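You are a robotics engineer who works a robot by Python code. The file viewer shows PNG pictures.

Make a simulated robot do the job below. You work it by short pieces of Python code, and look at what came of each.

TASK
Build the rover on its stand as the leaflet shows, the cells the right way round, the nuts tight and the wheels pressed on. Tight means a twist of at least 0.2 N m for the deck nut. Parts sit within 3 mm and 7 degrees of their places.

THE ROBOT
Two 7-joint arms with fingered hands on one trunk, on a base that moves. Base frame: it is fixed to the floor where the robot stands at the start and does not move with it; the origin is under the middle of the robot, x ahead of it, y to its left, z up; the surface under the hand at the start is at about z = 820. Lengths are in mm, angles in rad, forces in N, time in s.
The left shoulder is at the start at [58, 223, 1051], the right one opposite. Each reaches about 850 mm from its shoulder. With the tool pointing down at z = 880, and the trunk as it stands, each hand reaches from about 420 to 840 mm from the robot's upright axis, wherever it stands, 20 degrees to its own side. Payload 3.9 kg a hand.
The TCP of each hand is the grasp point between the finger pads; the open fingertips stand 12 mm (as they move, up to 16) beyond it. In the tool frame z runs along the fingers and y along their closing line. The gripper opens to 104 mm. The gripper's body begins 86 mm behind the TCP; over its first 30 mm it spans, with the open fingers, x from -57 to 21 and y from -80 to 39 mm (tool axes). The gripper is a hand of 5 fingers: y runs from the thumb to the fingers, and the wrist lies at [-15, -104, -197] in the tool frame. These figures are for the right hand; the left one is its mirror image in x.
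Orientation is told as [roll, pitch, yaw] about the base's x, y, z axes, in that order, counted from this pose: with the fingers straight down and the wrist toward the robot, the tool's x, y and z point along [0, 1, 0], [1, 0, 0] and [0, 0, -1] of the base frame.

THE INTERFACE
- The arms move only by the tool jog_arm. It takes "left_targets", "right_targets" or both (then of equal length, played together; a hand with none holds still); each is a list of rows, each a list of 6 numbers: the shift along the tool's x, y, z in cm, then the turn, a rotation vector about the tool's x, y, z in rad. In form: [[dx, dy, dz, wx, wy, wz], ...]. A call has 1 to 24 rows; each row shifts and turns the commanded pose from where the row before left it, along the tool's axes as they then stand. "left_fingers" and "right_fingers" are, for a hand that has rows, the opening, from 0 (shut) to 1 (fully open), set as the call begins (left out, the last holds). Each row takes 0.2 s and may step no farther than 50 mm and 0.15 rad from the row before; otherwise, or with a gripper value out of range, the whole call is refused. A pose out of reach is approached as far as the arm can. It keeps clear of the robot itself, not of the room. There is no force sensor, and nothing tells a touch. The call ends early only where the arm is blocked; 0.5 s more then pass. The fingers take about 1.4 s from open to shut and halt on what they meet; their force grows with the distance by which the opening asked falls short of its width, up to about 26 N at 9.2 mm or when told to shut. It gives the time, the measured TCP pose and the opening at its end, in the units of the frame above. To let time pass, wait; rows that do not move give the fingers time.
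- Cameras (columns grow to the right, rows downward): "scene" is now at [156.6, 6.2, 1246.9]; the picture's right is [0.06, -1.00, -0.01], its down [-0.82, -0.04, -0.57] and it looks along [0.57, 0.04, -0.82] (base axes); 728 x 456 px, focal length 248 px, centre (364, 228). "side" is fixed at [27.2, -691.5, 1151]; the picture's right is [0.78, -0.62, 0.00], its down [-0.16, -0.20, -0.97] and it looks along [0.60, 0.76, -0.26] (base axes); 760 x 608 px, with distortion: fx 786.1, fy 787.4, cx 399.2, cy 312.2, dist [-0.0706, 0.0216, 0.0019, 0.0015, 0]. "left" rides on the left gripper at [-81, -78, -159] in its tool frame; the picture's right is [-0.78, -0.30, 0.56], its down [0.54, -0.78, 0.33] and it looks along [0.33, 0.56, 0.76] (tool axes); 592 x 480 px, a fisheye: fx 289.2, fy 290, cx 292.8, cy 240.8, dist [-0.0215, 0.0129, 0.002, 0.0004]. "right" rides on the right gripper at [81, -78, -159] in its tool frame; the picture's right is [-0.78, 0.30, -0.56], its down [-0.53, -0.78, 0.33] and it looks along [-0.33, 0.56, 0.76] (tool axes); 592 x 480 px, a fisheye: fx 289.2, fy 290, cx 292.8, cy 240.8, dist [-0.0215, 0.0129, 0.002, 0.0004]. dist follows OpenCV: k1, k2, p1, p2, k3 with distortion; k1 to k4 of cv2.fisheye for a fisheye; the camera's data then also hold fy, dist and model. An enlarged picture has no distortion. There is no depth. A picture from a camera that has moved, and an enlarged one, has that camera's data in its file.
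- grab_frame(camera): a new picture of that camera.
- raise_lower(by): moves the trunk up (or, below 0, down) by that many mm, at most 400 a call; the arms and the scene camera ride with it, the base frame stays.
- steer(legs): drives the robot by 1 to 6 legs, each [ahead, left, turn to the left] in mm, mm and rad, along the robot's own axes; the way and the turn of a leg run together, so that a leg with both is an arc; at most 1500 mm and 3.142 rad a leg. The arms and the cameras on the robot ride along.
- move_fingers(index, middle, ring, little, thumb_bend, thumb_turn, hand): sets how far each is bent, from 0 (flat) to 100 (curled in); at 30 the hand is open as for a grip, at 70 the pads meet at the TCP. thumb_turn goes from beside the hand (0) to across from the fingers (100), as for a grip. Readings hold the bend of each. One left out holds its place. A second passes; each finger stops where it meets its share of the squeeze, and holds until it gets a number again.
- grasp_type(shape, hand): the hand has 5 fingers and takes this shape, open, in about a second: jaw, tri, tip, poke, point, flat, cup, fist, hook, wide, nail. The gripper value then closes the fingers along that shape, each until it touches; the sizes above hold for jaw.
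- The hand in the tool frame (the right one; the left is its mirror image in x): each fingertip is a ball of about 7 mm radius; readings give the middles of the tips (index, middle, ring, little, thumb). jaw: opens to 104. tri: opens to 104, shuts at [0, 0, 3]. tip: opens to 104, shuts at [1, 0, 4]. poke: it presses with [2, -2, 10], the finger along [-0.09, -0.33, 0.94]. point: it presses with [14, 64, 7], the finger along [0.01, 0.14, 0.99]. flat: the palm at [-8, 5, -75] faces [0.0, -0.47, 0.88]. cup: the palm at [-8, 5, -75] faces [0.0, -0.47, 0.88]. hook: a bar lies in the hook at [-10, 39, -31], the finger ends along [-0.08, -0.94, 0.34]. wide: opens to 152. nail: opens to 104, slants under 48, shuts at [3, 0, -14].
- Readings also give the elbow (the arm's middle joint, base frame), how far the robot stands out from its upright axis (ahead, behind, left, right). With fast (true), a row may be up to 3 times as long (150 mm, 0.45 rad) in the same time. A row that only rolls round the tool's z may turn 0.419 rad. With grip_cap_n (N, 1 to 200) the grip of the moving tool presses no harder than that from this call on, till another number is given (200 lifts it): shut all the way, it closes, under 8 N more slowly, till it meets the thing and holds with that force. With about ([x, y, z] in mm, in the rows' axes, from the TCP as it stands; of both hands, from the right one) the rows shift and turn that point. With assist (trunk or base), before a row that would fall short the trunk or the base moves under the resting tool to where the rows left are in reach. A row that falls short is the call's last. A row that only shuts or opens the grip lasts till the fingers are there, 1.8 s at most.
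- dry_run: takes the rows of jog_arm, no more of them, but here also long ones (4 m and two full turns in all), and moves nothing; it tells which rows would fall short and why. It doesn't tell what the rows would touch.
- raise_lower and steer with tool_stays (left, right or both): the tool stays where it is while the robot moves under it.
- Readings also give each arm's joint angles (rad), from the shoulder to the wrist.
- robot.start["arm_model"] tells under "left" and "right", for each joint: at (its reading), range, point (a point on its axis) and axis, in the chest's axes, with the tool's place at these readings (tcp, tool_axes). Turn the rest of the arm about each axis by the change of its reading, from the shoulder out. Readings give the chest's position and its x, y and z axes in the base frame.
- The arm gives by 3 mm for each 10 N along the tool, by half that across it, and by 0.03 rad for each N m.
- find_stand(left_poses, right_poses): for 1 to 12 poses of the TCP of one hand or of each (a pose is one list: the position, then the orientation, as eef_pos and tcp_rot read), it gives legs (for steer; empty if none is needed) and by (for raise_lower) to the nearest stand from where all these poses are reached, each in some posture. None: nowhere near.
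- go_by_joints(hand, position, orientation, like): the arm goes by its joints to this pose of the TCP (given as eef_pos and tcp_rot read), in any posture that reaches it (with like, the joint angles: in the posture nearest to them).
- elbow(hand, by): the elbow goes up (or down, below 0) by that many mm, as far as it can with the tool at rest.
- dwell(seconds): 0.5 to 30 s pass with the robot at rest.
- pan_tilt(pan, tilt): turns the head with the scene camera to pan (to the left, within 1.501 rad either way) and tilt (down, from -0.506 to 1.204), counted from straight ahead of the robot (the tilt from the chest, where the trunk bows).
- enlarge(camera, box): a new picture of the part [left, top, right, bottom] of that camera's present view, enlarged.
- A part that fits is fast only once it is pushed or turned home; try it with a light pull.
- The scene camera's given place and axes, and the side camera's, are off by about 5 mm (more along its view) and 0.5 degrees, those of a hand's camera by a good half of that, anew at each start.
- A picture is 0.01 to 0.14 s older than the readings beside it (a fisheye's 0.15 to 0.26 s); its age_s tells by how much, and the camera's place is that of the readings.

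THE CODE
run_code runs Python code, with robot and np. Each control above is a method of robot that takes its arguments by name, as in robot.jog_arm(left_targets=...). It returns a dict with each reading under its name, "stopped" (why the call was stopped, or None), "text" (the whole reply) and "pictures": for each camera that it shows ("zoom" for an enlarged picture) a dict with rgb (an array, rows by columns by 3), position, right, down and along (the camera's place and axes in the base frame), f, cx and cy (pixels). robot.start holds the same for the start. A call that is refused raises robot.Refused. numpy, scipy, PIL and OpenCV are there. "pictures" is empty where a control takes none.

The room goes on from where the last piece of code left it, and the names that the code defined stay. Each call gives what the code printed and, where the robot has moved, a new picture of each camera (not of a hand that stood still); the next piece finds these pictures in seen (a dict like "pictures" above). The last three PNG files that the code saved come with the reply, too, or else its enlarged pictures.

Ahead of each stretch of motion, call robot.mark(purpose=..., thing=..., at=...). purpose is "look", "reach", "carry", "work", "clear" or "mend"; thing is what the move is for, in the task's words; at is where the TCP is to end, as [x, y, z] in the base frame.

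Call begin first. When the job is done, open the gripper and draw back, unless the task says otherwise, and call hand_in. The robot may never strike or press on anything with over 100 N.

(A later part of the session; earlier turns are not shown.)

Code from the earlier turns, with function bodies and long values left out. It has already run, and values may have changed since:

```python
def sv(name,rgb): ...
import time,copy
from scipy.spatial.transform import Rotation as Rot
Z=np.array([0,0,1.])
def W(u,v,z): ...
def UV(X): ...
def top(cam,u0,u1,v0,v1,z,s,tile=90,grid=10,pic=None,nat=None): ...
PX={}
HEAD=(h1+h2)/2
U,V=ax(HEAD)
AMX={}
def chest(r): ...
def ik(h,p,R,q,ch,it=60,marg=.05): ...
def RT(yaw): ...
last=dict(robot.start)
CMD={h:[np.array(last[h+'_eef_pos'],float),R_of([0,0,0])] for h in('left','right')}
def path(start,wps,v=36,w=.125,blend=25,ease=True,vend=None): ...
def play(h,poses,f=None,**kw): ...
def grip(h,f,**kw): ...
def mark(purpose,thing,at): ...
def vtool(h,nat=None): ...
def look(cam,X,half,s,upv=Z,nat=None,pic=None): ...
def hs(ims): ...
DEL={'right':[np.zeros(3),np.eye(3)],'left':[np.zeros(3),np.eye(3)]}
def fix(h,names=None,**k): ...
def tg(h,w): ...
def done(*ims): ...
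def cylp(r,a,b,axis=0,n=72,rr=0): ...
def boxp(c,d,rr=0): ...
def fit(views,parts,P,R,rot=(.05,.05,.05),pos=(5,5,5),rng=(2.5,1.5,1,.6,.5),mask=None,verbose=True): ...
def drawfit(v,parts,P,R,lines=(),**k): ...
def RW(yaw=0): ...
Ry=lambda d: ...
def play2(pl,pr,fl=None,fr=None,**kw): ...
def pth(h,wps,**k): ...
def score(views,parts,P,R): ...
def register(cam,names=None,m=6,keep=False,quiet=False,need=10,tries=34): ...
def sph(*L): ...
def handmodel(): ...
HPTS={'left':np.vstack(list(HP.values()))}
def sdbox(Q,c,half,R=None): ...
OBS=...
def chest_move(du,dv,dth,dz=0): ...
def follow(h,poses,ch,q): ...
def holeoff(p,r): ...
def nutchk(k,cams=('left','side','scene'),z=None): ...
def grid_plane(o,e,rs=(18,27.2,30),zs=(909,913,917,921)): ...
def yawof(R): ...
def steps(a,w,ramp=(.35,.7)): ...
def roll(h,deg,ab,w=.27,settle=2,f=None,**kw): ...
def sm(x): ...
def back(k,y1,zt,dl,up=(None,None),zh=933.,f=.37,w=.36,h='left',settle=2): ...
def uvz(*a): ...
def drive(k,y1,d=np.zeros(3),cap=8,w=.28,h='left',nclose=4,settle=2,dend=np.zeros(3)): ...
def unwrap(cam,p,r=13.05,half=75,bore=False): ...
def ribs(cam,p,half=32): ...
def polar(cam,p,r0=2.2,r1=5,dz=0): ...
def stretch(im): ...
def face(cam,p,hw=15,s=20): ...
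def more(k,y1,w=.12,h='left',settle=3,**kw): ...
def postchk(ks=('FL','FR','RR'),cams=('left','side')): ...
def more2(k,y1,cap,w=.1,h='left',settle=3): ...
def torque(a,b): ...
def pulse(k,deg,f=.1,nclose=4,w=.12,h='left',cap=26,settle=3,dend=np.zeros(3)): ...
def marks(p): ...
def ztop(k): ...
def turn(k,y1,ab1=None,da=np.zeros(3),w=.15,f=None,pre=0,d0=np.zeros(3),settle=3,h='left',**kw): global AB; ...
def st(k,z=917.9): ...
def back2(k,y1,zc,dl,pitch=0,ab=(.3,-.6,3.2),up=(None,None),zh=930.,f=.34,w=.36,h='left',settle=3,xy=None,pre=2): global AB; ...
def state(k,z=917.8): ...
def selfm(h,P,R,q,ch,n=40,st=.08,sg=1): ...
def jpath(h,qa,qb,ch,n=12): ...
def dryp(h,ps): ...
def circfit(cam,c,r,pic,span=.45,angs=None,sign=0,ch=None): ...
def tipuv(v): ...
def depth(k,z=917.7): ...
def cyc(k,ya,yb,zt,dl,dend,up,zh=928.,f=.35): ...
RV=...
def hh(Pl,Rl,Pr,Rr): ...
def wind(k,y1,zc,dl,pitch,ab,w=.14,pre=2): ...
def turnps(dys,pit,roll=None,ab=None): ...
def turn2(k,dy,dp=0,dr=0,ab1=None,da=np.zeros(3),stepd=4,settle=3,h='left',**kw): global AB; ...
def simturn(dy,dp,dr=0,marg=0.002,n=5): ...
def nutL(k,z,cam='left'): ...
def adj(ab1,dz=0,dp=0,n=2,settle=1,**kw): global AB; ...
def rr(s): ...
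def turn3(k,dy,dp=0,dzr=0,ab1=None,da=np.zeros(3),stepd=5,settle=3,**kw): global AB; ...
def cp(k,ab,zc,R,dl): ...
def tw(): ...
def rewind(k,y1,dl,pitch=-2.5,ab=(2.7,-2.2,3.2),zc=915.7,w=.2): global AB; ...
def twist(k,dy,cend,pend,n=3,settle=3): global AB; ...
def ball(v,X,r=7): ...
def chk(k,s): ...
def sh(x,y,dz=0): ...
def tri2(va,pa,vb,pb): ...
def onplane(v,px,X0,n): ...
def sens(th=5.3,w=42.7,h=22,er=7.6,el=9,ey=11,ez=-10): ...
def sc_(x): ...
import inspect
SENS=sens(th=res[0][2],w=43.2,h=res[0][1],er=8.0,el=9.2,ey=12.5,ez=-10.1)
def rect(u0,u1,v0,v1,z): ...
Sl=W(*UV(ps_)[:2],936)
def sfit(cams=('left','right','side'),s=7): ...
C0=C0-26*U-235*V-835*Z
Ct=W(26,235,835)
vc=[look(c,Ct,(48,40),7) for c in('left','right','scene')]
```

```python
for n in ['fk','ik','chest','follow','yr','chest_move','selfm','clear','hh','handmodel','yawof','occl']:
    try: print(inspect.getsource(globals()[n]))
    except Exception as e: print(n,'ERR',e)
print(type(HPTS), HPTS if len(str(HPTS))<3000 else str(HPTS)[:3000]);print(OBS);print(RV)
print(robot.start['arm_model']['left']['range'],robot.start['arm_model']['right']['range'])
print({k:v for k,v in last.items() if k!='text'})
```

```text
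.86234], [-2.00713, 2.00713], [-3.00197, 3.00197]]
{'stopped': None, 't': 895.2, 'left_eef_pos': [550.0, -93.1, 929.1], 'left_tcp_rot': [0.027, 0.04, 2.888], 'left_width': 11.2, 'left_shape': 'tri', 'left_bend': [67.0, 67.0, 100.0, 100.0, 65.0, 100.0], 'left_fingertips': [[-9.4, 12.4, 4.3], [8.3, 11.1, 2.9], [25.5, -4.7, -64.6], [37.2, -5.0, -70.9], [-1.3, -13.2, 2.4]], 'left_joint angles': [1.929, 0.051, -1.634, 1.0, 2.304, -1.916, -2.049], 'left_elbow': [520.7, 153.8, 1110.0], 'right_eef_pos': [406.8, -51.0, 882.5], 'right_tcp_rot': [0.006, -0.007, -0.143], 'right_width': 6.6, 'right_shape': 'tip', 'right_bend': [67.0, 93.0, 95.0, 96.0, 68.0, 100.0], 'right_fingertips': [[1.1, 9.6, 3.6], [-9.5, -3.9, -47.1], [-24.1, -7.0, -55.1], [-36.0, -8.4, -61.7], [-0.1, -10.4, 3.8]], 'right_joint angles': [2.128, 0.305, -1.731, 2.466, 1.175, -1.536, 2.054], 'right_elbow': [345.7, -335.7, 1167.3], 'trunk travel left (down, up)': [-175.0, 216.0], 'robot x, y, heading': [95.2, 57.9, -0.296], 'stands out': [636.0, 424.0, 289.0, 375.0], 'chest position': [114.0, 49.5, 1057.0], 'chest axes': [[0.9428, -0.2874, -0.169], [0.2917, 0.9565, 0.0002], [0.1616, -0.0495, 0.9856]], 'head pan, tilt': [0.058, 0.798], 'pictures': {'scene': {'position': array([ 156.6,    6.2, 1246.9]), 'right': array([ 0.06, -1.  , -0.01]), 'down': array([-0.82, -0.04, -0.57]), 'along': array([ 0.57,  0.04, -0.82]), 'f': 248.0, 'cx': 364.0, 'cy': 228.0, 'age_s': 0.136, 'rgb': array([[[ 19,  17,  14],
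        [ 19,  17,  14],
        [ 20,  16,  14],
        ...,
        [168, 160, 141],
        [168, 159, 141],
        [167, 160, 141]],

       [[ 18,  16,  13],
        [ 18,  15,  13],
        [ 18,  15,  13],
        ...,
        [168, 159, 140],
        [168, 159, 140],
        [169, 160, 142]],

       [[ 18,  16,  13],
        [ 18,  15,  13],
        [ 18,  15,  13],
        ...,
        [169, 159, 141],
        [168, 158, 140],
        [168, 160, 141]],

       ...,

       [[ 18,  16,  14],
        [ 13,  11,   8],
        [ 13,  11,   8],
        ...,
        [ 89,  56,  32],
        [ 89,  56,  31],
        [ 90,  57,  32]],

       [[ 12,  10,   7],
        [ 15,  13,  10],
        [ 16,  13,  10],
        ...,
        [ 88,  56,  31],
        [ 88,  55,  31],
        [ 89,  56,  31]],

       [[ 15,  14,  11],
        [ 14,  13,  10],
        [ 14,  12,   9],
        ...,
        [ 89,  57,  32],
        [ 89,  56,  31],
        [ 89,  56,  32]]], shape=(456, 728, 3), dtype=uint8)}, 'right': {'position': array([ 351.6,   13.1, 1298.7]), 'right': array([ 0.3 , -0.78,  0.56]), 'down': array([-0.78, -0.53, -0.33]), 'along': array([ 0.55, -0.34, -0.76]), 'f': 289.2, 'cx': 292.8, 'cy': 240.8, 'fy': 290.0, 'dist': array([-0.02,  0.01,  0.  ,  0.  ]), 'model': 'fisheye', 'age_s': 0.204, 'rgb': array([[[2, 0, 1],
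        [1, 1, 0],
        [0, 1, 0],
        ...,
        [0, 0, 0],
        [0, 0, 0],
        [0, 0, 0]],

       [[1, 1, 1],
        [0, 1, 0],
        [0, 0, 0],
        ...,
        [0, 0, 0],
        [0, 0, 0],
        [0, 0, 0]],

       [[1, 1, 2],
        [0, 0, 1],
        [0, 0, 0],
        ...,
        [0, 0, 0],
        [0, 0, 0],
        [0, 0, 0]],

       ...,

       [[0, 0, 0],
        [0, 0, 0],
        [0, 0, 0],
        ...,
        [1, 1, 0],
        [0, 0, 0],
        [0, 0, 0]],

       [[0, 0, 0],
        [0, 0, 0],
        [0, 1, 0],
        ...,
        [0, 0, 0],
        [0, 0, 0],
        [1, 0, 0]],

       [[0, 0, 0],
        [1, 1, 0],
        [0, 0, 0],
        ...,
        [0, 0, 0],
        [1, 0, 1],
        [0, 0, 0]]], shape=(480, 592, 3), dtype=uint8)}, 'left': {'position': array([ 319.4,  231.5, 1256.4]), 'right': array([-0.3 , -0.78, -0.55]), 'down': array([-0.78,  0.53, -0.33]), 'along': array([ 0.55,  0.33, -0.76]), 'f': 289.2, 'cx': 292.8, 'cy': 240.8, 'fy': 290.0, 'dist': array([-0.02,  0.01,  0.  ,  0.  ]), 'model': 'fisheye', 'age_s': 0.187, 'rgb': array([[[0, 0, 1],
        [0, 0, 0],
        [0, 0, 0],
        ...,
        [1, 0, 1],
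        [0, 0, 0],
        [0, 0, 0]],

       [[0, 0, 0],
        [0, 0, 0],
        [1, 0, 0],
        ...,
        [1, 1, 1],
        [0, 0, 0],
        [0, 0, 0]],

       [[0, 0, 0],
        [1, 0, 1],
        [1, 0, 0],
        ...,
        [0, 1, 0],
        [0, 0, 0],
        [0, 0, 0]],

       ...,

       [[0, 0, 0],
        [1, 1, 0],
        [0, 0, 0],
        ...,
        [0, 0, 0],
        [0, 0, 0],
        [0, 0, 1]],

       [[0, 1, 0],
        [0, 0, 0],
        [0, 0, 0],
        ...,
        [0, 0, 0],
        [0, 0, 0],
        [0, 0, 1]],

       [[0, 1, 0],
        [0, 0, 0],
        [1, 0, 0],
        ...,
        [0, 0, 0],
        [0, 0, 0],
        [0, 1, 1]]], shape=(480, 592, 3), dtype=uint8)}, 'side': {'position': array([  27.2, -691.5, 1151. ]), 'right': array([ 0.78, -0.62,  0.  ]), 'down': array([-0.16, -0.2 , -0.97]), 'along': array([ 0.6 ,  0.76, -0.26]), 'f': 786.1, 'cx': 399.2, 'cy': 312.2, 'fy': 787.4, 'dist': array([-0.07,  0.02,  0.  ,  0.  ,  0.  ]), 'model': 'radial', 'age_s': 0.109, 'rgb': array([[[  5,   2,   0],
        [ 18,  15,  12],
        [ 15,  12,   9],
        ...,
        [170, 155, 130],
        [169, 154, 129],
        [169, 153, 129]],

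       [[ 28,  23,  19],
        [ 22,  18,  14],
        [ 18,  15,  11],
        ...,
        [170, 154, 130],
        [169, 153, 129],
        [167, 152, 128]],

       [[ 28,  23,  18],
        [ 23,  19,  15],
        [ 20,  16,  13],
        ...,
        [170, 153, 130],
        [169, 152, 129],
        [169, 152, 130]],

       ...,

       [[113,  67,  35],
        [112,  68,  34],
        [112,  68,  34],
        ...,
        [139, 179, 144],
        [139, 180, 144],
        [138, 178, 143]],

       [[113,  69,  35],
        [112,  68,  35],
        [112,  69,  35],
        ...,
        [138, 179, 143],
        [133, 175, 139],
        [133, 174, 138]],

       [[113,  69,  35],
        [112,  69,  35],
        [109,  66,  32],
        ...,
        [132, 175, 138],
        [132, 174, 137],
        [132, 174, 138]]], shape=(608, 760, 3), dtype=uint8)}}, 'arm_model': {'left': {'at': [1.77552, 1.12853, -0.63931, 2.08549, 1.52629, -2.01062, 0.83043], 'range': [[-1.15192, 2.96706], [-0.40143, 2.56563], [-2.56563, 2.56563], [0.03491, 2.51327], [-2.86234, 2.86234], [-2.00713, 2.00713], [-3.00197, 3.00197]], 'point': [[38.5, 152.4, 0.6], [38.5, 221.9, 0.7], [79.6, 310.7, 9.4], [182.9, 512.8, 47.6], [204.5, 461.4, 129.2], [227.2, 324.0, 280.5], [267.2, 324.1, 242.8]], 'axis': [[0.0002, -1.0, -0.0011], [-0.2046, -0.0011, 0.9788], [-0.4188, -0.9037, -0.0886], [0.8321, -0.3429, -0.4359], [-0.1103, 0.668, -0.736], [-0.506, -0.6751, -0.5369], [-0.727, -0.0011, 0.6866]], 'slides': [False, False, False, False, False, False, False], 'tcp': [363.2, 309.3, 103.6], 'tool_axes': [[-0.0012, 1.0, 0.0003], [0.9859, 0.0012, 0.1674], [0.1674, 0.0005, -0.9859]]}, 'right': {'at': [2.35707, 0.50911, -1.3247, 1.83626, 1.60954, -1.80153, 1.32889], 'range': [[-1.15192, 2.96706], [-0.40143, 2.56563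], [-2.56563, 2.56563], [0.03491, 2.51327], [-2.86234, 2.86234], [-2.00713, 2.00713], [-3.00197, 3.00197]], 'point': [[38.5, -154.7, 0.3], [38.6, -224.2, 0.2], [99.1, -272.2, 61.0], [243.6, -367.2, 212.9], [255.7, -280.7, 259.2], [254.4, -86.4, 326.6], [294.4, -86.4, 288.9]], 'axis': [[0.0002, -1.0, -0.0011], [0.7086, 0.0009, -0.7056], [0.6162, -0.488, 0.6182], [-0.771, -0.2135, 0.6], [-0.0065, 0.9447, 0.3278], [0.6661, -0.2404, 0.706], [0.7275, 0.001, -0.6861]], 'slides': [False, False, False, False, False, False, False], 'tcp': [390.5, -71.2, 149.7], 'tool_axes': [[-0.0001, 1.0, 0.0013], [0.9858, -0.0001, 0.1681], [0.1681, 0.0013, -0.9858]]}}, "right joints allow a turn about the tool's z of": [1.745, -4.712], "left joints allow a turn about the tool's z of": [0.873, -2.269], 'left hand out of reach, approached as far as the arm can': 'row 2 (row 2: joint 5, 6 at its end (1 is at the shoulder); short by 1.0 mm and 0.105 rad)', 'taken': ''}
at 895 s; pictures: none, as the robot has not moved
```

```python
def hpts(h,op):
    g=op/2+7;m=handmodel();out=[];lab=[]
    for x0,x1 in((-12,-8.7),(9,8.7)):
        M=(x0,28,-70);Pp=((2*x0+x1)/3,34+(g-22)*.75,-31-(g-22)*.35);D=(x1,31+(g-22)*.95,-11-(g-22)*.2)
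        m['f%d'%x0]=sph((*M,9.5),(*Pp,9));m['fb%d'%x0]=sph((*Pp,9),(*D,8));m['fc%d'%x0]=sph((*D,8),(x1,g,4,8))
    for k in('index','index2','index3'): del m[k]
    m['curl']=sph((26,27,-72,9),(45,20,-70,9),(26,27,-34,9),(43,18,-42,8.5),(25,1,-37,8),(39,-4,-46,8),(36,-8,-61,7))
    a=-39-(g-23)*.35;b=-34-(g-23)*.72
    m['thumb']=sph((0,-33,-92,14),(0,a+2,-64,14));m['thumb2']=sph((0,a,-52,10.5),(0,b,-18,10));m['thumb3']=sph((0,b,-18,10),(0,-g,2.5,8.5))
    from scipy.spatial import ConvexHull
    for k,q in m.items():
        H=ConvexHull(q);T=q[H.simplices];A=np.linalg.norm(np.cross(T[:,1]-T[:,0],T[:,2]-T[:,0]),axis=1)/2
        rs=np.random.RandomState(0);n=int(A.sum()/25)+20;i=rs.choice(len(T),n,p=A/A.sum());w=rs.dirichlet([1,1,1],n)
        out.append((T[i]*w[:,:,None]).sum(1));lab+=[k]*n
    Q=np.vstack(out)
    if h=='right': Q=Q*[-1,1,1]
    return Q,np.array(lab)
HP={(h,op):hpts(h,op) for h in('left','right') for op in(39,52,57,72)}
def clr(h,op,P,R,obs,det=False):
    Q,L=HP[h,op];Q=UV(P+Q@R.T);out={}
    for k,(c,hf,Rb) in obs.items():
        d=sdbox(Q,c,hf,Rb);i=d.argmin();out[k]=(round(float(d[i]),1),str(L[i]))
    if det: return out
    k=min(out,key=lambda k:out[k][0]);return out[k][0],k,out[k][1]
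bx=lambda u0,u1,v0,v1,z0,z1:(np.array([(u0+u1)/2,(v0+v1)/2,(z0+z1)/2]),np.array([(u1-u0)/2,(v1-v0)/2,(z1-z0)/2]),None)
RV2=dict(RV,sens=bx(39,55,-22,22,905,935),ch=bx(-137,63,-60,60,867,871),stand=bx(-104,29,-38,38,821,867),
  **{'ax%d%d'%(i,s):bx(u-8,u+8,*sorted((s*45,s*80)),871,887) for i,u in enumerate((-105.3,29.2)) for s in(1,-1)})
AXU={'F':29.2,'R':-105.3}
def Rplace(h,phi,psi):
    s=1 if h=='left' else -1;p=np.radians(phi);z=-s*np.cos(p)*V-np.sin(p)*Z;R=np.array([np.cross(U,z),U,z]).T
    return Rot.from_rotvec(V*np.radians(psi)).as_matrix()@R     # psi>0: thumb side up
def Rpick(h,phi,yaw): return RT(yaw)@Ry(np.radians(phi)*(1 if h=='left' else -1))
print(Rplace('left',25,20)[:,1]@Z,[ (Rpick(h,25,0)[:,2]@V).round(2) for h in('left','right')],HEAD)
BP=np.array(last['robot x, y, heading']);CHN=chest(last)
rs=np.random.RandomState(1)
def bestik(h,P,R,ch,n=6,q0=None):
    lim=AMX[h]['lim'];o=[]
    for i in range(n):
        q=np.array(last[h+'_joint angles']) if i==0 else np.array([1.2,.6,-.8,1.6,1.2,-.8,0])+rs.randn(7)*.6
        q,e,Ps=ik(h,P,R,np.clip(q,lim[:,0]+.1,lim[:,1]-.1),ch,80)
        if e<2: o.append((np.minimum(q-lim[:,0],lim[:,1]-q).min(),q,Ps))
    return max(o,key=lambda x:x[0]) if o else None
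for du in(0,-100,-200):
  for phi,psi in((25,0),(25,20),(35,10)):
    ch=chest_move(du,-30,.08);s=''
    for h in('left','right'):
        for k in 'FR':
            b=bestik(h,W(AXU[k],78*(1 if h=='left' else -1),879),Rplace(h,phi,psi),ch)
            s+=' | '+('none' if b is None else '%.2f el %s'%(b[0],UV(b[2][3]).round()))
    print(du,phi,psi,s)
done()
```

```text
-0.34202014332566866 [np.float64(0.01), np.float64(-0.01)] -0.21218634126064773
0 25 0  | 0.29 el [-248.  512.  938.] | none | 0.30 el [-274. -484.  892.] | none
0 25 20  | 0.37 el [-226.  503.  941.] | none | 0.38 el [-252. -333.  770.] | none
0 35 10  | 0.31 el [-235.  412.  815.] | none | 0.32 el [-244. -379.  798.] | none
-100 25 0  | 0.66 el [-291.  475.  929.] | 0.18 el [-370.  520.  934.] | 0.68 el [-302. -462.  921.] | 0.19 el [-330. -509. 1080.]
-100 25 20  | 0.76 el [-278.  421.  868.] | 0.24 el [-347.  511.  936.] | 0.78 el [-265. -467. 1028.] | 0.26 el [-350. -513.  993.]
-100 35 10  | 0.70 el [-264.  464.  952.] | 0.19 el [-345.  484.  886.] | 0.71 el [-261. -465. 1052.] | 0.20 el [-366. -344.  769.]
-200 25 0  | 0.94 el [-327.  431.  967.] | 0.53 el [-400.  498.  969.] | 0.96 el [-347. -378.  879.] | 0.54 el [-445. -381.  799.]
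-200 25 20  | 0.97 el [-314.  393.  930.] | 0.62 el [-399.  433.  860.] | 0.99 el [-319. -385.  934.] | 0.63 el [-383. -481. 1037.]
-200 35 10  | 0.96 el [-314.  390.  926.] | 0.56 el [-394.  423.  854.] | 1.06 el [-317. -401.  970.] | 0.57 el [-402. -395.  837.]
at 895 s; pictures: a.png
```

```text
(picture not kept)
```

```python
def Rpick(h,phi,yaw): return RT(yaw)@Ry(phi*(1 if h=='left' else -1))
print([ (Rpick(h,25,0)[:,2]@V).round(2) for h in('left','right')],[Rpick(h,25,0)[:,0]@Z for h in('left','right')])
WP={'w1':(-103,415),'w2':(35,155),'w3':(10,-130),'w4':(148,-96)}
register('side',quiet=True)
v1=[look(c,W(35,155,832),(42,38),7) for c in('left','right','scene')]
v2=[look('side',W(10,-130,832),(42,30),7),look('side',W(148,-96,832),(42,30),7),look('left',W(148,-96,832),(42,38),7)]
done(hs([v['rgb'] for v in v1]),hs([v['rgb'] for v in v2]))
```

```text
[np.float64(0.42), np.float64(-0.42)] [np.float64(0.4226182617406994), np.float64(-0.4226182617406994)]
at 895 s; pictures: a.png, b.png
```

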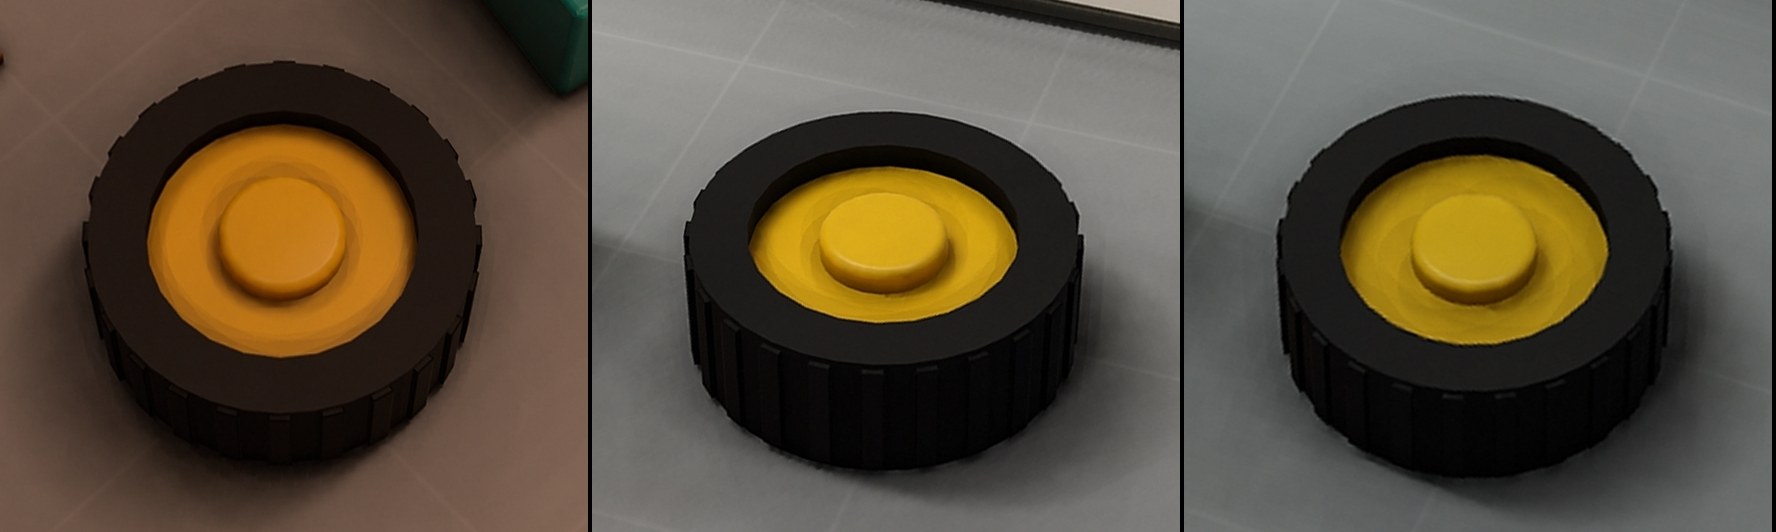

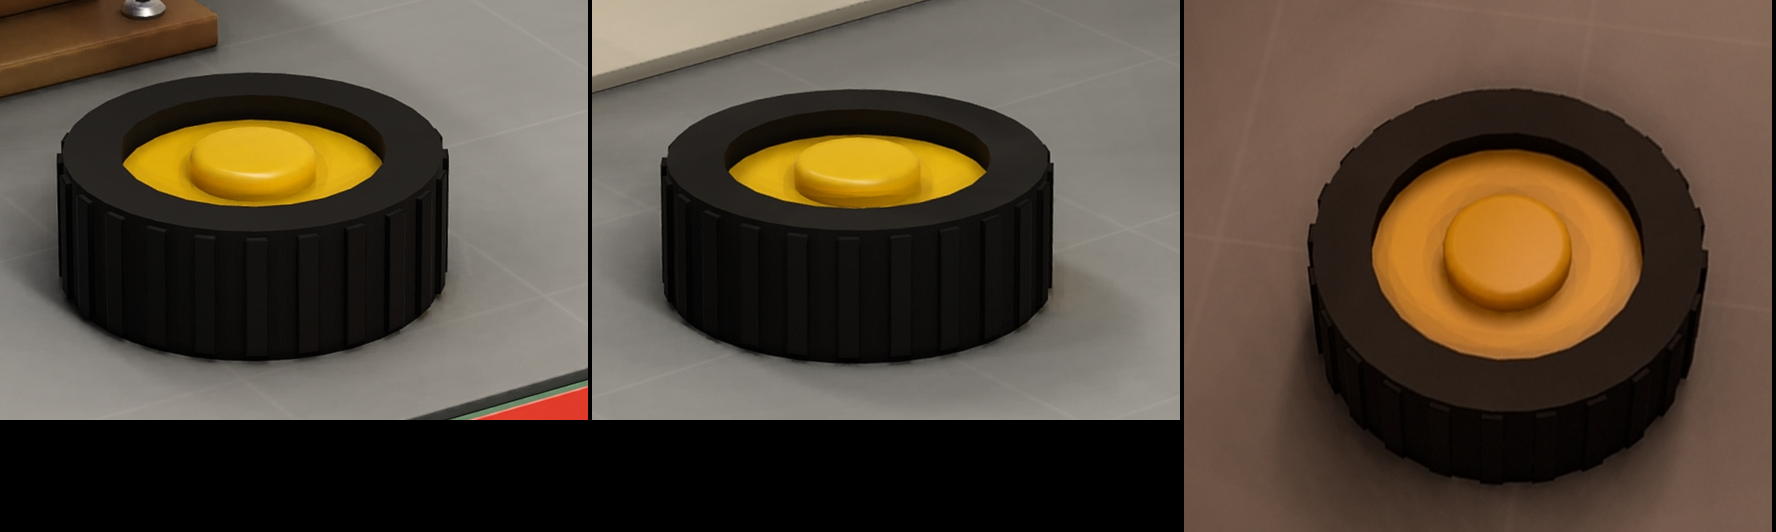

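```python
def wheel(r=27.5,t=20,cap=9,ch=0.):
    return [cylp(r,0,t,2),(cylp(cap,t-2.5,t+ch,2,rr=1.2),)]     # origin: middle of the inner face, z outward
res=[]
for r in(27,27.4,27.8):
  for t in(19,20,21):
    for ch in(-.5,.3,1):
        M=wheel(r,t,9,ch);a,b=fit(v1,M,W(36,155.5,820.7),RW(0),rot=(.001,.001,.001),pos=(3,3,.1),verbose=False,rng=(2.5,1,.5));res.append((score(v1,M,a,b),r,t,ch,a))
res.sort(key=lambda b:-b[0])
for b in res[:4]: print(round(b[0],1),b[1:4],UV(b[4]))
WH=wheel(res[0][1],res[0][2],9,res[0][3]);WPOS={'w2':res[0][4]}
kw=dict(rot=(.001,.001,.001),pos=(4,4,.05),rng=(4,2.5,1,.5))
WPOS['w3']=fit(v2[:1],WH,W(10,-130,820.7),RW(0),**kw)[0];WPOS['w4']=fit(v2[1:],WH,W(148,-96,820.7),RW(0),**kw)[0]
def ctrl(L=51,Wd=39.5,H=24.3): return [boxp((0,0,-H/2),(L,Wd,H),.8),boxp((-20.5,0,1.5),(4.6,30,3)),(boxp((3,0,.75),(23.6,23.6,1.5)),)]
res=[]
for L in(50.5,51,51.5,52):
  for Wd in(39,39.5,40):
    for H in(24,24.5,25):
        M=ctrl(L,Wd,H)[:2];a,b=fit(vc,M,W(23.7,236.6,820.7+H),RW(78.8),rot=(.001,.001,.02),pos=(2,2,.1),verbose=False,rng=(1.5,.7));res.append((score(vc,M,a,b),L,Wd,H,a,b))
res.sort(key=lambda b:-b[0])
for b in res[:4]: print(round(b[0],1),b[1:4],UV(b[4]),yawof(b[5])-90)
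CTM=ctrl(*res[0][1:4]);Ct,RCt=res[0][4:]
done(hs([drawfit(v,WH,WPOS['w2'],RW(0)) for v in v1]),hs([drawfit(v,CTM,Ct,RCt)[:,30:-30] for v in vc]))
```

```text
48.4 (27.8, 19, 0.3) [ 33.09 154.79 820.88]
46.9 (27.8, 19, 1) [ 33.09 154.76 820.82]
46.4 (27.4, 20, -0.5) [ 33.02 155.02 820.53]
46.3 (27.8, 19, -0.5) [ 33.05 154.79 820.87]
fit [   6.42 -124.19  820.71] drot deg [ 0.04 -0.03  0.  ] inl [0.63]
fit [143.67 -94.84 820.81] drot deg [-0.02 -0.   -0.  ] inl [0.34, 0.56]
48.1 (51.5, 39.5, 24) [ 24.28 237.21 844.86] 78.50227234492698
47.9 (52, 39, 25) [ 24.19 236.89 845.24] 78.35537839035888
47.6 (52, 39.5, 24) [ 24.27 237.13 844.8 ] 78.4286652635329
47.2 (51, 39.5, 24.5) [ 24.26 237.39 845.  ] 78.41560134713433
at 895 s; pictures: a.png, b.png
```

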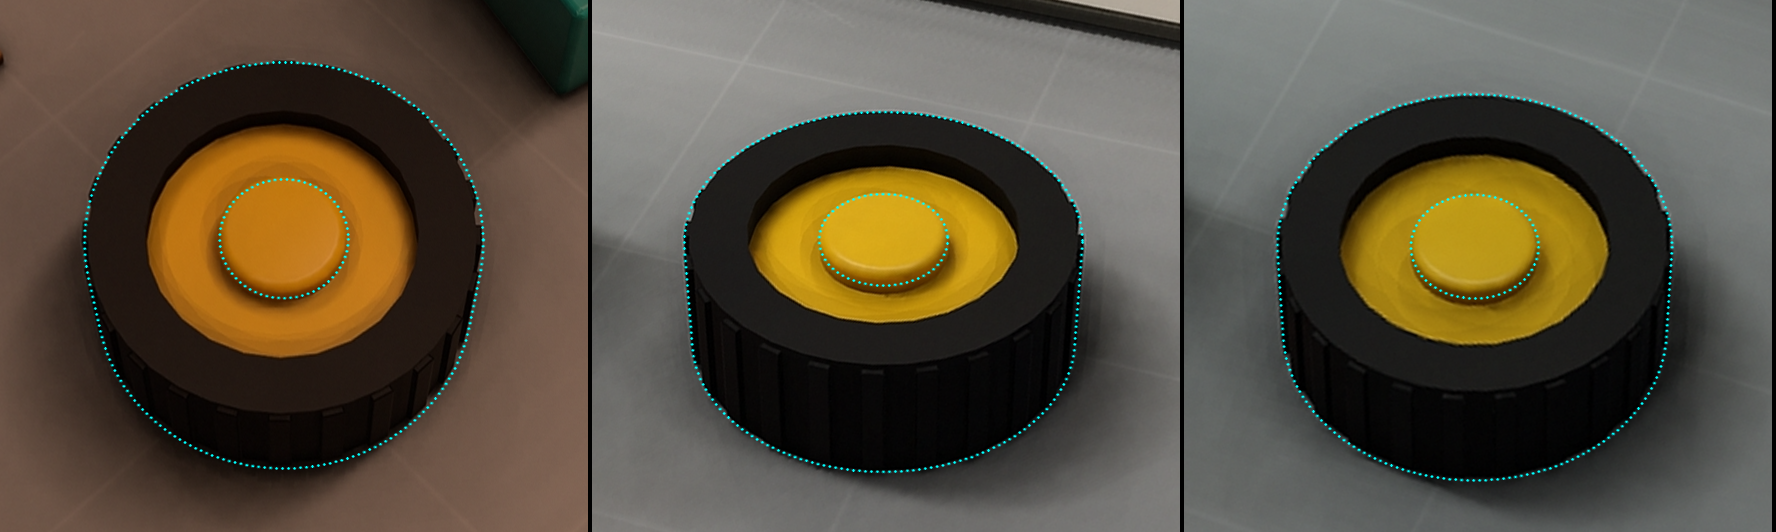

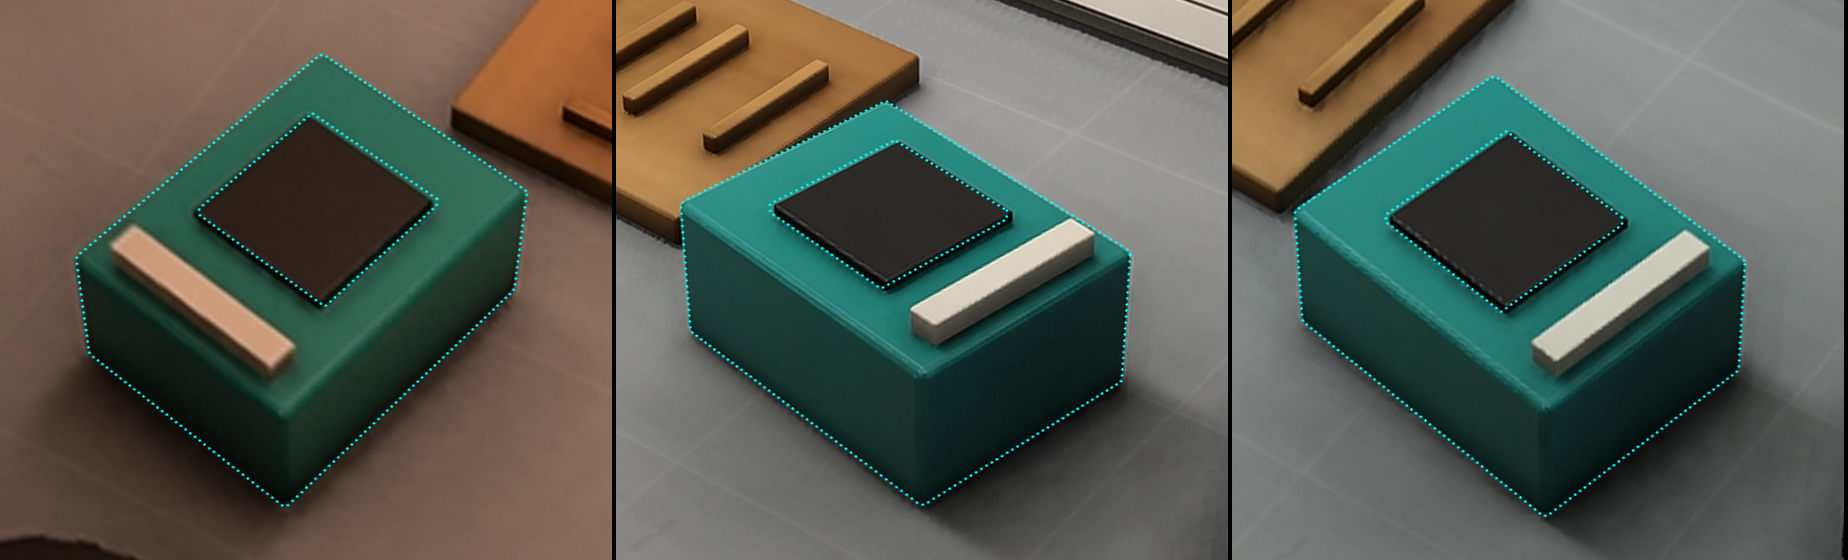

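```python
WPOS['w1']=W(-103,415,820.7)
PHI=18
def gpose(h,k,yaw,phi=PHI):
    R=Rpick(h,phi,yaw);return WPOS[k]+11.7*Z-R@np.array([0,0,3.3]),R
RV2['ctrl']=bx(-40,12,-20,20,905,932)
ALL={**{k:v for k,v in OBS.items() if k!='table'},**RV2}
ch2=chest_move(-160,-30,.083)
for h,k in(('left','w2'),('left','w1'),('right','w3'),('right','w4')):
    print(h,k)
    for yaw in range(-90,91,15):
        P,R=gpose(h,k,yaw);b=bestik(h,P,R,ch2,3)
        print('  ',yaw,clr(h,72,P,R,ALL),'none' if b is None else '%.2f el %s q %s'%(b[0],UV(b[2][3]).round(),b[1].round(1)))
done()
```

```text
left w2
   -90 (16.1, 'ax11', 'fb9') 0.80 el [-268.  423. 1057.] q [ 1.8  0.7 -1.7  1.3  2.1 -0.9 -1.2]
   -75 (12.1, 'ax11', 'fb-12') 0.98 el [-275.  434. 1041.] q [ 1.7  0.7 -1.6  1.5  1.7 -0.8 -0.7]
   -60 (11.8, 'ax11', 'f-12') 0.84 el [-281.  412.  945.] q [ 1.3  0.6 -1.   1.6  1.1 -1.2 -0.4]
   -45 (18.4, 'ax11', 'f-12') 0.56 el [-284.  356.  879.] q [ 1.1  0.4 -0.6  1.6  0.7 -1.4 -0.2]
   -30 (23.4, 'ax11', 'f-12') 0.84 el [-260.  410. 1019.] q [ 1.6  0.6 -1.5  1.6  0.9 -1.2  0.5]
   -15 (30.0, 'ax11', 'f-12') 0.62 el [-249.  386. 1002.] q [ 1.6  0.6 -1.4  1.6  0.8 -1.4  0.7]
   0 (21.3, 'ctrl', 'cam') 0.37 el [-237.  327. 1154.] q [ 2.1  0.3 -2.2  1.5  1.2 -1.1  1.3]
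   15 (18.4, 'ctrl', 'cam') 0.40 el [-222.  334. 1048.] q [ 1.7  0.4 -1.6  1.4  0.9 -1.6  1.2]
   30 (18.5, 'sens', 'cam') 0.17 el [-216.  303. 1009.] q [ 1.6  0.3 -1.4  1.3  0.7 -1.8  1.3]
   45 (15.6, 'sens', 'cam') 0.10 el [-209.  274. 1025.] q [ 1.7  0.2 -1.5  1.1  0.8 -1.9  1.5]
   60 (14.2, 'ax11', 'thumb') 0.09 el [-205.  240. 1047.] q [ 1.7  0.1 -1.6  0.9  1.  -1.9  1.6]
   75 (15.2, 'ax11', 'thumb') none
   90 (8.1, 'rover', 'cam') none
left w1
   -90 (192.6, 'rover', 'curl') 0.73 el [-452.  548. 1029.] q [ 1.4  1.4 -1.2  1.5  2.1 -1.2 -1.6]
   -75 (189.7, 'rover', 'curl') 0.77 el [-474.  554. 1053.] q [ 1.8  1.4 -1.7  1.7  2.1 -1.  -1.4]
   -60 (180.3, 'rover', 'fc9') 0.70 el [-489.  556. 1053.] q [ 1.8  1.5 -1.8  1.8  1.9 -0.8 -1. ]
   -45 (172.6, 'rover', 'fc9') 0.59 el [-495.  557. 1053.] q [ 1.9  1.5 -1.8  1.9  1.5 -0.8 -0.5]
   -30 (165.7, 'rover', 'fc9') 0.50 el [-490.  556. 1055.] q [ 2.   1.5 -1.9  2.   1.2 -0.8  0. ]
   -15 (161.3, 'rover', 'fb9') 0.45 el [-473.  554. 1060.] q [ 2.   1.4 -1.9  2.1  1.  -1.   0.5]
   0 (159.6, 'rover', 'fc-12') 0.43 el [-448.  547. 1068.] q [ 2.   1.4 -2.   2.1  0.9 -1.2  0.8]
   15 (157.6, 'rover', 'fc-12') 0.46 el [-422.  539. 1031.] q [ 1.5  1.3 -1.4  2.1  0.8 -1.5  1. ]
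   30 (159.1, 'rover', 'fb-12') 0.33 el [-393.  527. 1028.] q [ 1.6  1.2 -1.4  2.   0.8 -1.7  1.2]
   45 (163.4, 'rover', 'fb-12') 0.05 el [-368.  505.  980.] q [ 1.3  1.  -1.1  1.9  0.7 -2.   1.3]
   60 (171.9, 'rover', 'f-12') 0.06 el [-343.  498. 1038.] q [ 1.7  1.  -1.5  1.8  0.9 -1.9  1.6]
   75 (149.1, 'rover', 'cam') 0.10 el [-290.  192.  835.] q [ 1.  -0.1  0.4  1.7 -1.2 -1.9  0.3]
   90 (125.9, 'rover', 'cam') 0.05 el [-308.  466. 1090.] q [ 1.9  0.9 -2.   1.5  1.3 -2.   2.1]
right w3
   -90 (-7.2, 'ax1-1', 'thumb2') 0.05 el [-211. -161. 1072.] q [ 1.8 -0.1 -2.1  0.5  1.7 -2.   2. ]
   -75 (-0.1, 'ax1-1', 'thumb2') 0.12 el [-208. -195. 1086.] q [ 1.9 -0.  -2.   0.8  1.5 -1.9  1.9]
   -60 (1.7, 'deck', 'thumb') 0.22 el [-209. -221. 1100.] q [ 1.9  0.1 -2.   1.   1.4 -1.8  1.8]
   -45 (3.9, 'deck', 'thumb') 0.35 el [-214. -243. 1118.] q [ 2.   0.1 -2.1  1.2  1.4 -1.7  1.7]
   -30 (8.8, 'deck', 'thumb') 0.43 el [-218. -274. 1117.] q [ 2.   0.2 -2.   1.4  1.2 -1.6  1.6]
   -15 (13.1, 'ax1-1', 'f-12') 0.56 el [-225. -302. 1120.] q [ 2.   0.3 -2.   1.5  1.1 -1.4  1.4]
   0 (5.3, 'ax1-1', 'f-12') 0.57 el [-235. -331. 1120.] q [ 2.   0.4 -2.   1.6  1.1 -1.3  1.3]
   15 (0.1, 'ax1-1', 'f-12') 0.57 el [-249. -372. 1008.] q [ 1.6  0.6 -1.4  1.7  0.8 -1.4  0.8]
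   30 (-5.3, 'ax1-1', 'f-12') 0.56 el [-259. -382. 1118.] q [ 2.   0.6 -2.   1.8  1.  -0.9  0.8]
   45 (-6.0, 'ax1-1', 'fb-12') 0.77 el [-272. -412. 1065.] q [ 1.8  0.7 -1.7  1.7  1.1 -0.9  0.4]
   60 (-6.1, 'ax1-1', 'f9') 0.82 el [-286. -407.  953.] q [ 1.3  0.7 -1.1  1.7  1.1 -1.2 -0.2]
   75 (-2.6, 'ax1-1', 'fb9') 0.91 el [-283. -425. 1032.] q [ 1.7  0.8 -1.5  1.6  1.6 -0.9 -0.6]
   90 (5.5, 'ch', 'fb9') 0.70 el [-275. -414. 1082.] q [ 1.9  0.7 -1.9  1.5  2.1 -0.8 -1.1]
right w4
   -90 (-3.0, 'rover', 'wrist') none
   -75 (-2.4, 'rover', 'stalk') none
   -60 (-3.0, 'rover', 'cam') none
   -45 (-2.8, 'rover', 'cam') none
   -30 (31.7, 'rover', 'cam') none
   -15 (29.5, 'sens', 'flange') 0.31 el [-209. -167. 1058.] q [ 1.8 -0.1 -1.9  0.5  1.2 -1.2  0.9]
   0 (17.5, 'sens', 'cam') 0.47 el [-206. -219. 1073.] q [ 1.8  0.1 -1.9  0.8  1.2 -1.1  0.8]
   15 (18.6, 'sens', 'cam') 0.60 el [-210. -259. 1016.] q [ 1.6  0.2 -1.4  0.9  0.8 -1.2  0.5]
   30 (19.6, 'ctrl', 'cam') 0.67 el [-216. -282. 1004.] q [ 1.6  0.3 -1.3  1.   0.9 -1.1  0.1]
   45 (28.7, 'rover', 'f-12') 0.71 el [-220. -296. 1001.] q [ 1.6  0.3 -1.3  1.   1.1 -1.  -0.2]
   60 (23.7, 'rover', 'f-12') 0.73 el [-218. -303. 1036.] q [ 1.7  0.3 -1.6  0.9  1.6 -0.8 -0.6]
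   75 (24.5, 'rover', 'fb-12') 0.67 el [-214. -287. 1048.] q [ 1.7  0.3 -1.7  0.7  2.1 -0.9 -1.2]
   90 (28.2, 'rover', 'fb9') 0.22 el [-207. -208. 1018.] q [ 1.6 -0.  -0.1  0.3  0.7 -1.4 -1.7]
at 895 s; pictures: a.png
```

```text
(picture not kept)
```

```python
yawC=yawof(RCt)-90;RgC=RT(yawC-90);gC=Ct-5*Z-RgC@np.array([0,0,3.6]);print(yawC,UV(gC))
cL,RL_=copy.deepcopy(CMD['left']);cR,RR_=copy.deepcopy(CMD['right'])
DELs=copy.deepcopy(DEL);DEL['left']=[uvz(-.5,-1,0),np.eye(3)];DEL['right']=[np.zeros(3),np.eye(3)]
st=(cL+uvz(0,0,-3),RL_)
pl=path(st,[tg('left',w) for w in[(cL+32*Z,RL_,14),(W(25,70,985),RT(-135)),(W(15,170,960),RT(-65)),(gC+65*Z,RgC),(gC+30*Z,RgC,16)]],w=.14)
PARK=(W(0,-250,965),Rpick('right',PHI,-15))
pr=pth('right',[(cR+75*Z,RR_,22),(W(-70,-130,985),Rpick('right',8,-5),26),PARK+(26,)])
print(len(pl),len(pr),dryp('left',[st]+pl[:23]),dryp('right',pr))
fl=follow('left',pl,chest(last),np.array(last['left_joint angles']));fr=follow('right',pr,chest(last),np.array(last['right_joint angles']))
for i,(p,R) in enumerate(pl):
    j=min(i,len(pr)-1);print(UV(p).round(0),round(yawof(R)),hh(p,R,*pr[j])[0],clr('left',52,p,R,ALL),round(fl[i][1],2),fl[i][2][4:].round(2),UV(fl[i][3][3]).round(),'|',clr('right',39,*pr[j],ALL),round(fr[j][1],2))
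Pc=W(-13.9,0,929-5+3.6);print(hh(Pc,RT(-90),*PARK),clr('left',39,Pc,RT(-90),RV,True),clr('left',52,Pc,RT(-90),{'s':RV2['sens']}))
p2=path(pl[-1],[(gC+100*Z,RgC),(Pc+50*Z,RT(-90)),(Pc,RT(-90))]);
for f in follow('left',p2,chest(last),fl[-1][2]): print(round(f[0],1),round(f[1],2),f[2].round(2))
done()
```

```text
78.50227234492698 [ 24.28 237.21 843.46]
28 16 every row is in reach every row is in reach
[ 46.  -7. 932.] 178 68.0 (-5.2, 'ctrl', 'fc-12') 0.07 [ 2.29 -1.94 -2.05] [ -34.  226. 1109.] | (-0.3, 'deck', 'fb9') 0.06
[ 46.  -6. 945.] 178 67.9 (0.1, 'ctrl', 'fc9') 0.05 [ 2.3  -1.96 -2.05] [ -35.  225. 1115.] | (4.4, 'deck', 'fc9') 0.07
[ 46.  -4. 957.] 178 67.7 (12.1, 'ctrl', 'fc-12') 0.05 [ 2.36 -1.96 -2.06] [ -38.  224. 1129.] | (14.6, 'deck', 'fc9') 0.09
[ 44.   3. 965.] -177 63.0 (19.9, 'ctrl', 'fc-12') 0.08 [ 2.36 -1.93 -1.96] [ -37.  241. 1128.] | (27.1, 'ctrl', 'fc9') 0.1
[ 41.  16. 969.] -169 58.7 (24.2, 'ctrl', 'fc-12') 0.14 [ 2.37 -1.87 -1.81] [ -36.  268. 1125.] | (30.3, 'ctrl', 'fc9') 0.11
[ 37.  29. 973.] -161 66.2 (28.5, 'ctrl', 'fc9') 0.2 [ 2.37 -1.81 -1.67] [ -37.  295. 1122.] | (31.5, 'ctrl', 'fc-12') 0.1
[ 34.  41. 976.] -153 79.2 (32.3, 'ctrl', 'fc9') 0.26 [ 2.37 -1.75 -1.53] [ -41.  321. 1118.] | (37.8, 'nRR', 'fc-12') 0.1
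[ 30.  54. 980.] -145 99.7 (37.1, 'ctrl', 'fc9') 0.32 [ 2.36 -1.69 -1.4 ] [ -46.  346. 1114.] | (47.6, 'nRR', 'fc-12') 0.11
[ 27.  67. 983.] -137 125.7 (43.1, 'ctrl', 'fc9') 0.38 [ 2.34 -1.63 -1.27] [ -54.  370. 1110.] | (64.4, 'nRR', 'fc-12') 0.11
[ 25.  79. 983.] -130 152.3 (47.0, 'ctrl', 'fc9') 0.45 [ 2.31 -1.56 -1.15] [ -62.  393. 1105.] | (82.5, 'nRR', 'fc-12') 0.13
[ 24.  90. 980.] -122 151.8 (50.9, 'ctrl', 'fc9') 0.51 [ 2.27 -1.49 -1.03] [ -72.  414. 1100.] | (100.2, 'nRR', 'fc-12') 0.15
[ 22. 101. 977.] -114 155.6 (50.4, 'nFL', 'fc9') 0.58 [ 2.23 -1.43 -0.9 ] [ -84.  434. 1095.] | (118.4, 'nRR', 'thumb3') 0.18
[ 21. 112. 975.] -106 164.4 (49.0, 'nFL', 'fc9') 0.64 [ 2.18 -1.37 -0.78] [ -96.  453. 1091.] | (135.4, 'nRR', 'thumb3') 0.22
[ 20. 124. 972.] -98 175.3 (50.3, 'nFL', 'fc9') 0.7 [ 2.12 -1.31 -0.65] [-110.  470. 1088.] | (152.5, 'nRR', 'thumb3') 0.26
[ 19. 135. 969.] -90 190.1 (54.2, 'nFL', 'fc9') 0.64 [ 2.06 -1.26 -0.52] [-123.  485. 1085.] | (167.9, 'nRR', 'thumb3') 0.3
[ 18. 146. 966.] -82 203.1 (60.6, 'nFL', 'fc9') 0.58 [ 1.99 -1.22 -0.38] [-138.  499. 1084.] | (165.7, 'green', 'fc-12') 0.3
[ 17. 157. 963.] -74 214.7 (68.0, 'nFL', 'fc-12') 0.52 [ 1.92 -1.19 -0.23] [-151.  511. 1082.] | (165.7, 'green', 'fc-12') 0.3
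[ 16. 168. 960.] -67 227.1 (74.7, 'nFL', 'fc-12') 0.46 [ 1.83 -1.17 -0.08] [-164.  521. 1081.] | (165.7, 'green', 'fc-12') 0.3
[ 17. 179. 954.] -59 239.7 (81.4, 'nFL', 'fc-12') 0.4 [ 1.74 -1.15  0.08] [-176.  529. 1079.] | (165.7, 'green', 'fc-12') 0.3
[ 18. 189. 946.] -51 252.7 (87.7, 'ax11', 'fc-12') 0.35 [ 1.64 -1.15  0.24] [-185.  535. 1076.] | (165.7, 'green', 'fc-12') 0.3
[ 19. 199. 939.] -43 260.4 (94.1, 'ax11', 'fc-12') 0.31 [ 1.54 -1.16  0.4 ] [-192.  539. 1074.] | (165.7, 'green', 'fc-12') 0.3
[ 21. 209. 931.] -35 253.2 (96.7, 'rover', 'fc9') 0.27 [ 1.44 -1.19  0.56] [-198.  543. 1072.] | (165.7, 'green', 'fc-12') 0.3
[ 22. 218. 924.] -27 246.5 (90.8, 'rover', 'fc9') 0.23 [ 1.35 -1.23  0.72] [-201.  545. 1069.] | (165.7, 'green', 'fc-12') 0.3
[ 23. 228. 916.] -19 239.4 (85.3, 'rover', 'fc9') 0.21 [ 1.26 -1.28  0.88] [-203.  546. 1067.] | (165.7, 'green', 'fc-12') 0.3
[ 24. 236. 907.] -12 230.7 (79.5, 'rover', 'fc9') 0.18 [ 1.18 -1.34  1.04] [-200.  544. 1065.] | (165.7, 'green', 'fc-12') 0.3
[ 25. 238. 893.] -11 234.5 (72.4, 'rover', 'fc9') 0.18 [ 1.14 -1.32  1.04] [-204.  546. 1059.] | (165.7, 'green', 'fc-12') 0.3
[ 25. 238. 879.] -11 236.9 (65.2, 'rover', 'fc9') 0.17 [ 1.09 -1.29  1.05] [-204.  547. 1054.] | (165.7, 'green', 'fc-12') 0.3
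[ 25. 238. 873.] -11 238.0 (62.7, 'rover', 'fc9') 0.17 [ 1.07 -1.29  1.06] [-204.  547. 1052.] | (165.7, 'green', 'fc-12') 0.3
(np.float64(93.4), 'palm', 'cam') {'deck': (11.0, 'fc-12'), 'sock': (0.1, 'fc-12'), 'slot': (35.1, 'fc9'), 'mL': (48.6, 'thumb3'), 'mR': (41.8, 'fc-12'), 'nFL': (41.4, 'thumb3'), 'nFR': (33.2, 'fc9'), 'nRL': (15.7, 'thumb3'), 'nRR': (9.6, 'fc-12')} (27.0, 's', 'curl')
0.0 0.17 [ 1.74  1.23 -1.45  2.34  1.11 -1.31  1.04]
0.0 0.19 [ 1.81  1.22 -1.4   2.32  1.21 -1.37  1.02]
0.0 0.21 [ 1.86  1.19 -1.36  2.3   1.28 -1.41  0.99]
0.0 0.22 [ 1.86  1.16 -1.35  2.29  1.34 -1.37  0.89]
0.0 0.24 [ 1.86  1.11 -1.34  2.27  1.38 -1.33  0.8 ]
0.0 0.26 [ 1.86  1.07 -1.33  2.25  1.42 -1.3   0.71]
0.0 0.29 [ 1.85  1.01 -1.32  2.22  1.47 -1.27  0.62]
0.0 0.32 [ 1.85  0.96 -1.31  2.19  1.52 -1.25  0.52]
0.0 0.36 [ 1.84  0.9  -1.3   2.15  1.57 -1.23  0.42]
0.0 0.41 [ 1.84  0.83 -1.29  2.11  1.62 -1.22  0.31]
0.0 0.46 [ 1.83  0.76 -1.28  2.05  1.67 -1.21  0.2 ]
0.0 0.52 [ 1.82  0.69 -1.27  2.    1.72 -1.22  0.09]
0.0 0.58 [ 1.81  0.61 -1.26  1.93  1.78 -1.23 -0.03]
0.0 0.62 [ 1.78  0.57 -1.26  1.89  1.8  -1.24 -0.14]
0.0 0.6 [ 1.73  0.57 -1.28  1.91  1.74 -1.2  -0.13]
0.0 0.59 [ 1.71  0.57 -1.29  1.92  1.72 -1.18 -0.14]
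at 895 s; pictures: scene, side, a.png
```

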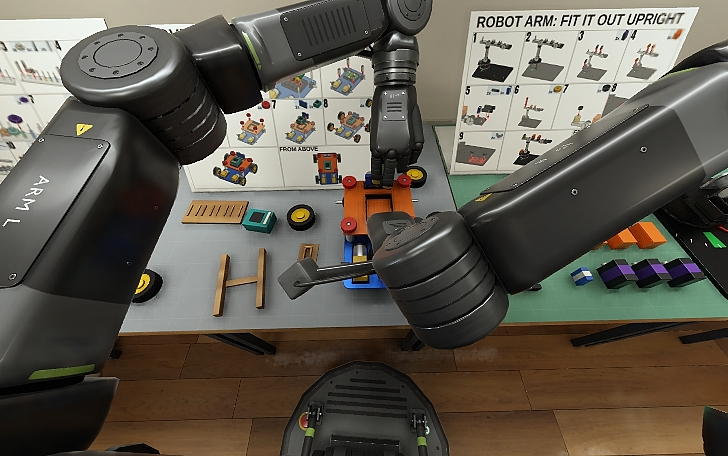

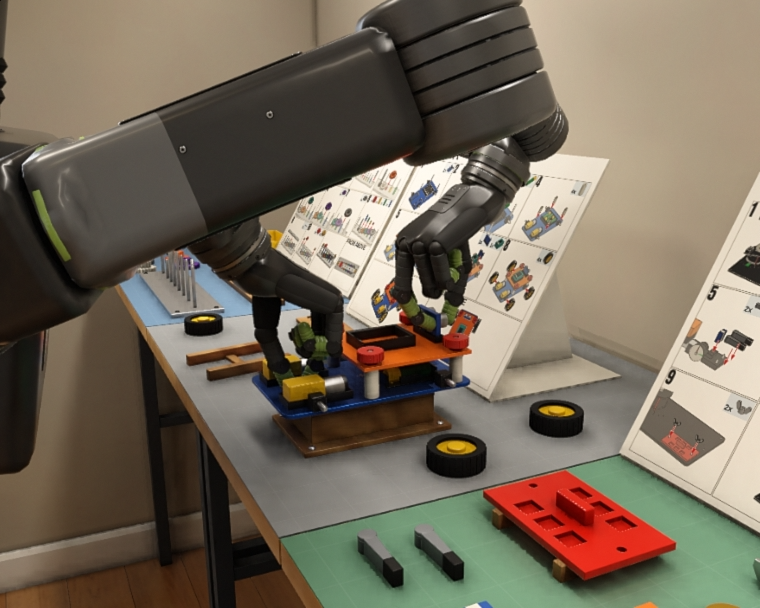

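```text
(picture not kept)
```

```python
mark('clear','sensor',pl[2][0])
play('left',[(cL+uvz(0,0,-1.5),RL_),st,st])
grip('left',.24)
play2(pl[:4],pr[:4])
mark('reach','controller',gC)
play2(pl[4:]+[pl[-1]]*2,pr[4:],fl=.54)
fix('left');fix('right');register('scene');register('side')
vw=[look(c,Ct-8*Z,(48,40),6) for c in('left','scene')]
p_,r_=fit(vw,CTM[:2],Ct,RCt,rot=(.002,.002,.02),pos=(2,2,.2));print(yawof(r_)-90)
Pt,Rt=vtool('left');print(Rt.T@(p_-Pt),last['left_fingertips'])
sk=[look(c,W(10,0,915),(52,36),6) for c in('right','scene','side')]
done(hs([drawfit(v,CTM,p_,r_) for v in vw]),hs([drawfit(v,SENS,W(42.5,0,935.3),RW(0),[rect(-43,15.2,-23,23,917)]) for v in sk]))
```

```text
left t 896.3 cmd [ 46.21  -6.84 927.8 ] meas-cmd [-1.72 -3.14  0.  ] rot(mrad) [ 3.4 -2.9 -5.2] w 11.4 q [ 1.93  0.05 -1.63  1.    2.3  -1.91 -2.05]
left t 897.9 cmd [ 46.21  -6.84 927.8 ] meas-cmd [-1.59 -2.8   0.  ] rot(mrad) [ 1.4 -2.9 -5.3] w 25.5 q [ 1.92  0.05 -1.63  1.    2.3  -1.92 -2.05]
left t 899.2 cmd [ 44.19   3.27 965.08] meas-cmd [-1.19 -1.09 -3.08] rot(mrad) [ 0.6  0.9 -1.3] w 25.5 q [ 1.97  0.1  -1.61  1.02  2.36 -1.92 -1.95]
right t 899.2 cmd [-103.1    -3.43  942.95] meas-cmd [-0.66  1.2   3.15] rot(mrad) [-0.1  1.   1.4] w 5.5 q [ 2.24  0.37 -1.58  2.41  1.4  -1.54  1.91]
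left t 905.0 cmd [ 24.78 238.21 873.46] meas-cmd [-2.8  -0.78 -0.46] rot(mrad) [ 1.3 -3.3 -7.1] w 54.6 q [ 2.32  1.18 -2.15  2.36  1.1  -1.09  1.18]
right t 905.0 cmd [   0. -250.  965.] meas-cmd [-1.72 -1.32  1.3 ] rot(mrad) [-0.3  2.1 -3. ] w 5.5 q [ 2.26  0.92 -1.78  2.21  1.26 -1.72  1.28]
left reg n 10 med 0.06 bad [] e [-0.79 -1.15  0.74]
left true [ 23.6  238.27 874.41] true-cmd [-1.19  0.06  0.95] rot mrad [ 1.2 -0.8 -6.4]
right reg n 10 med 0.03 bad [] e [-0.45 -1.21  1.34]
right true [   1.49 -252.5   967.05] true-cmd [ 1.49 -2.5   2.05] rot mrad [ 0.8  1.8 -3.7]
scene reg n 10 med 0.05 bad [] e [ 0.36 -0.48  0.12]
side reg n 10 med 0.04 bad [] e [ 0.63 -0.45 -0.1 ]
fit [ 24.02 237.08 845.16] drot deg [ 0.    0.03 -0.09] inl [0.64, 0.85]
78.41204743543642
[-1.11  0.65 29.25] [[-8.9, 35.3, 4.3], [9.2, 35.9, 3.7], [25.2, -6.2, -55.3], [36.2, -8.4, -62.4], [-0.1, -36.3, 3.4]]
at 905 s; pictures: scene, right, left, side, a.png, b.png
```

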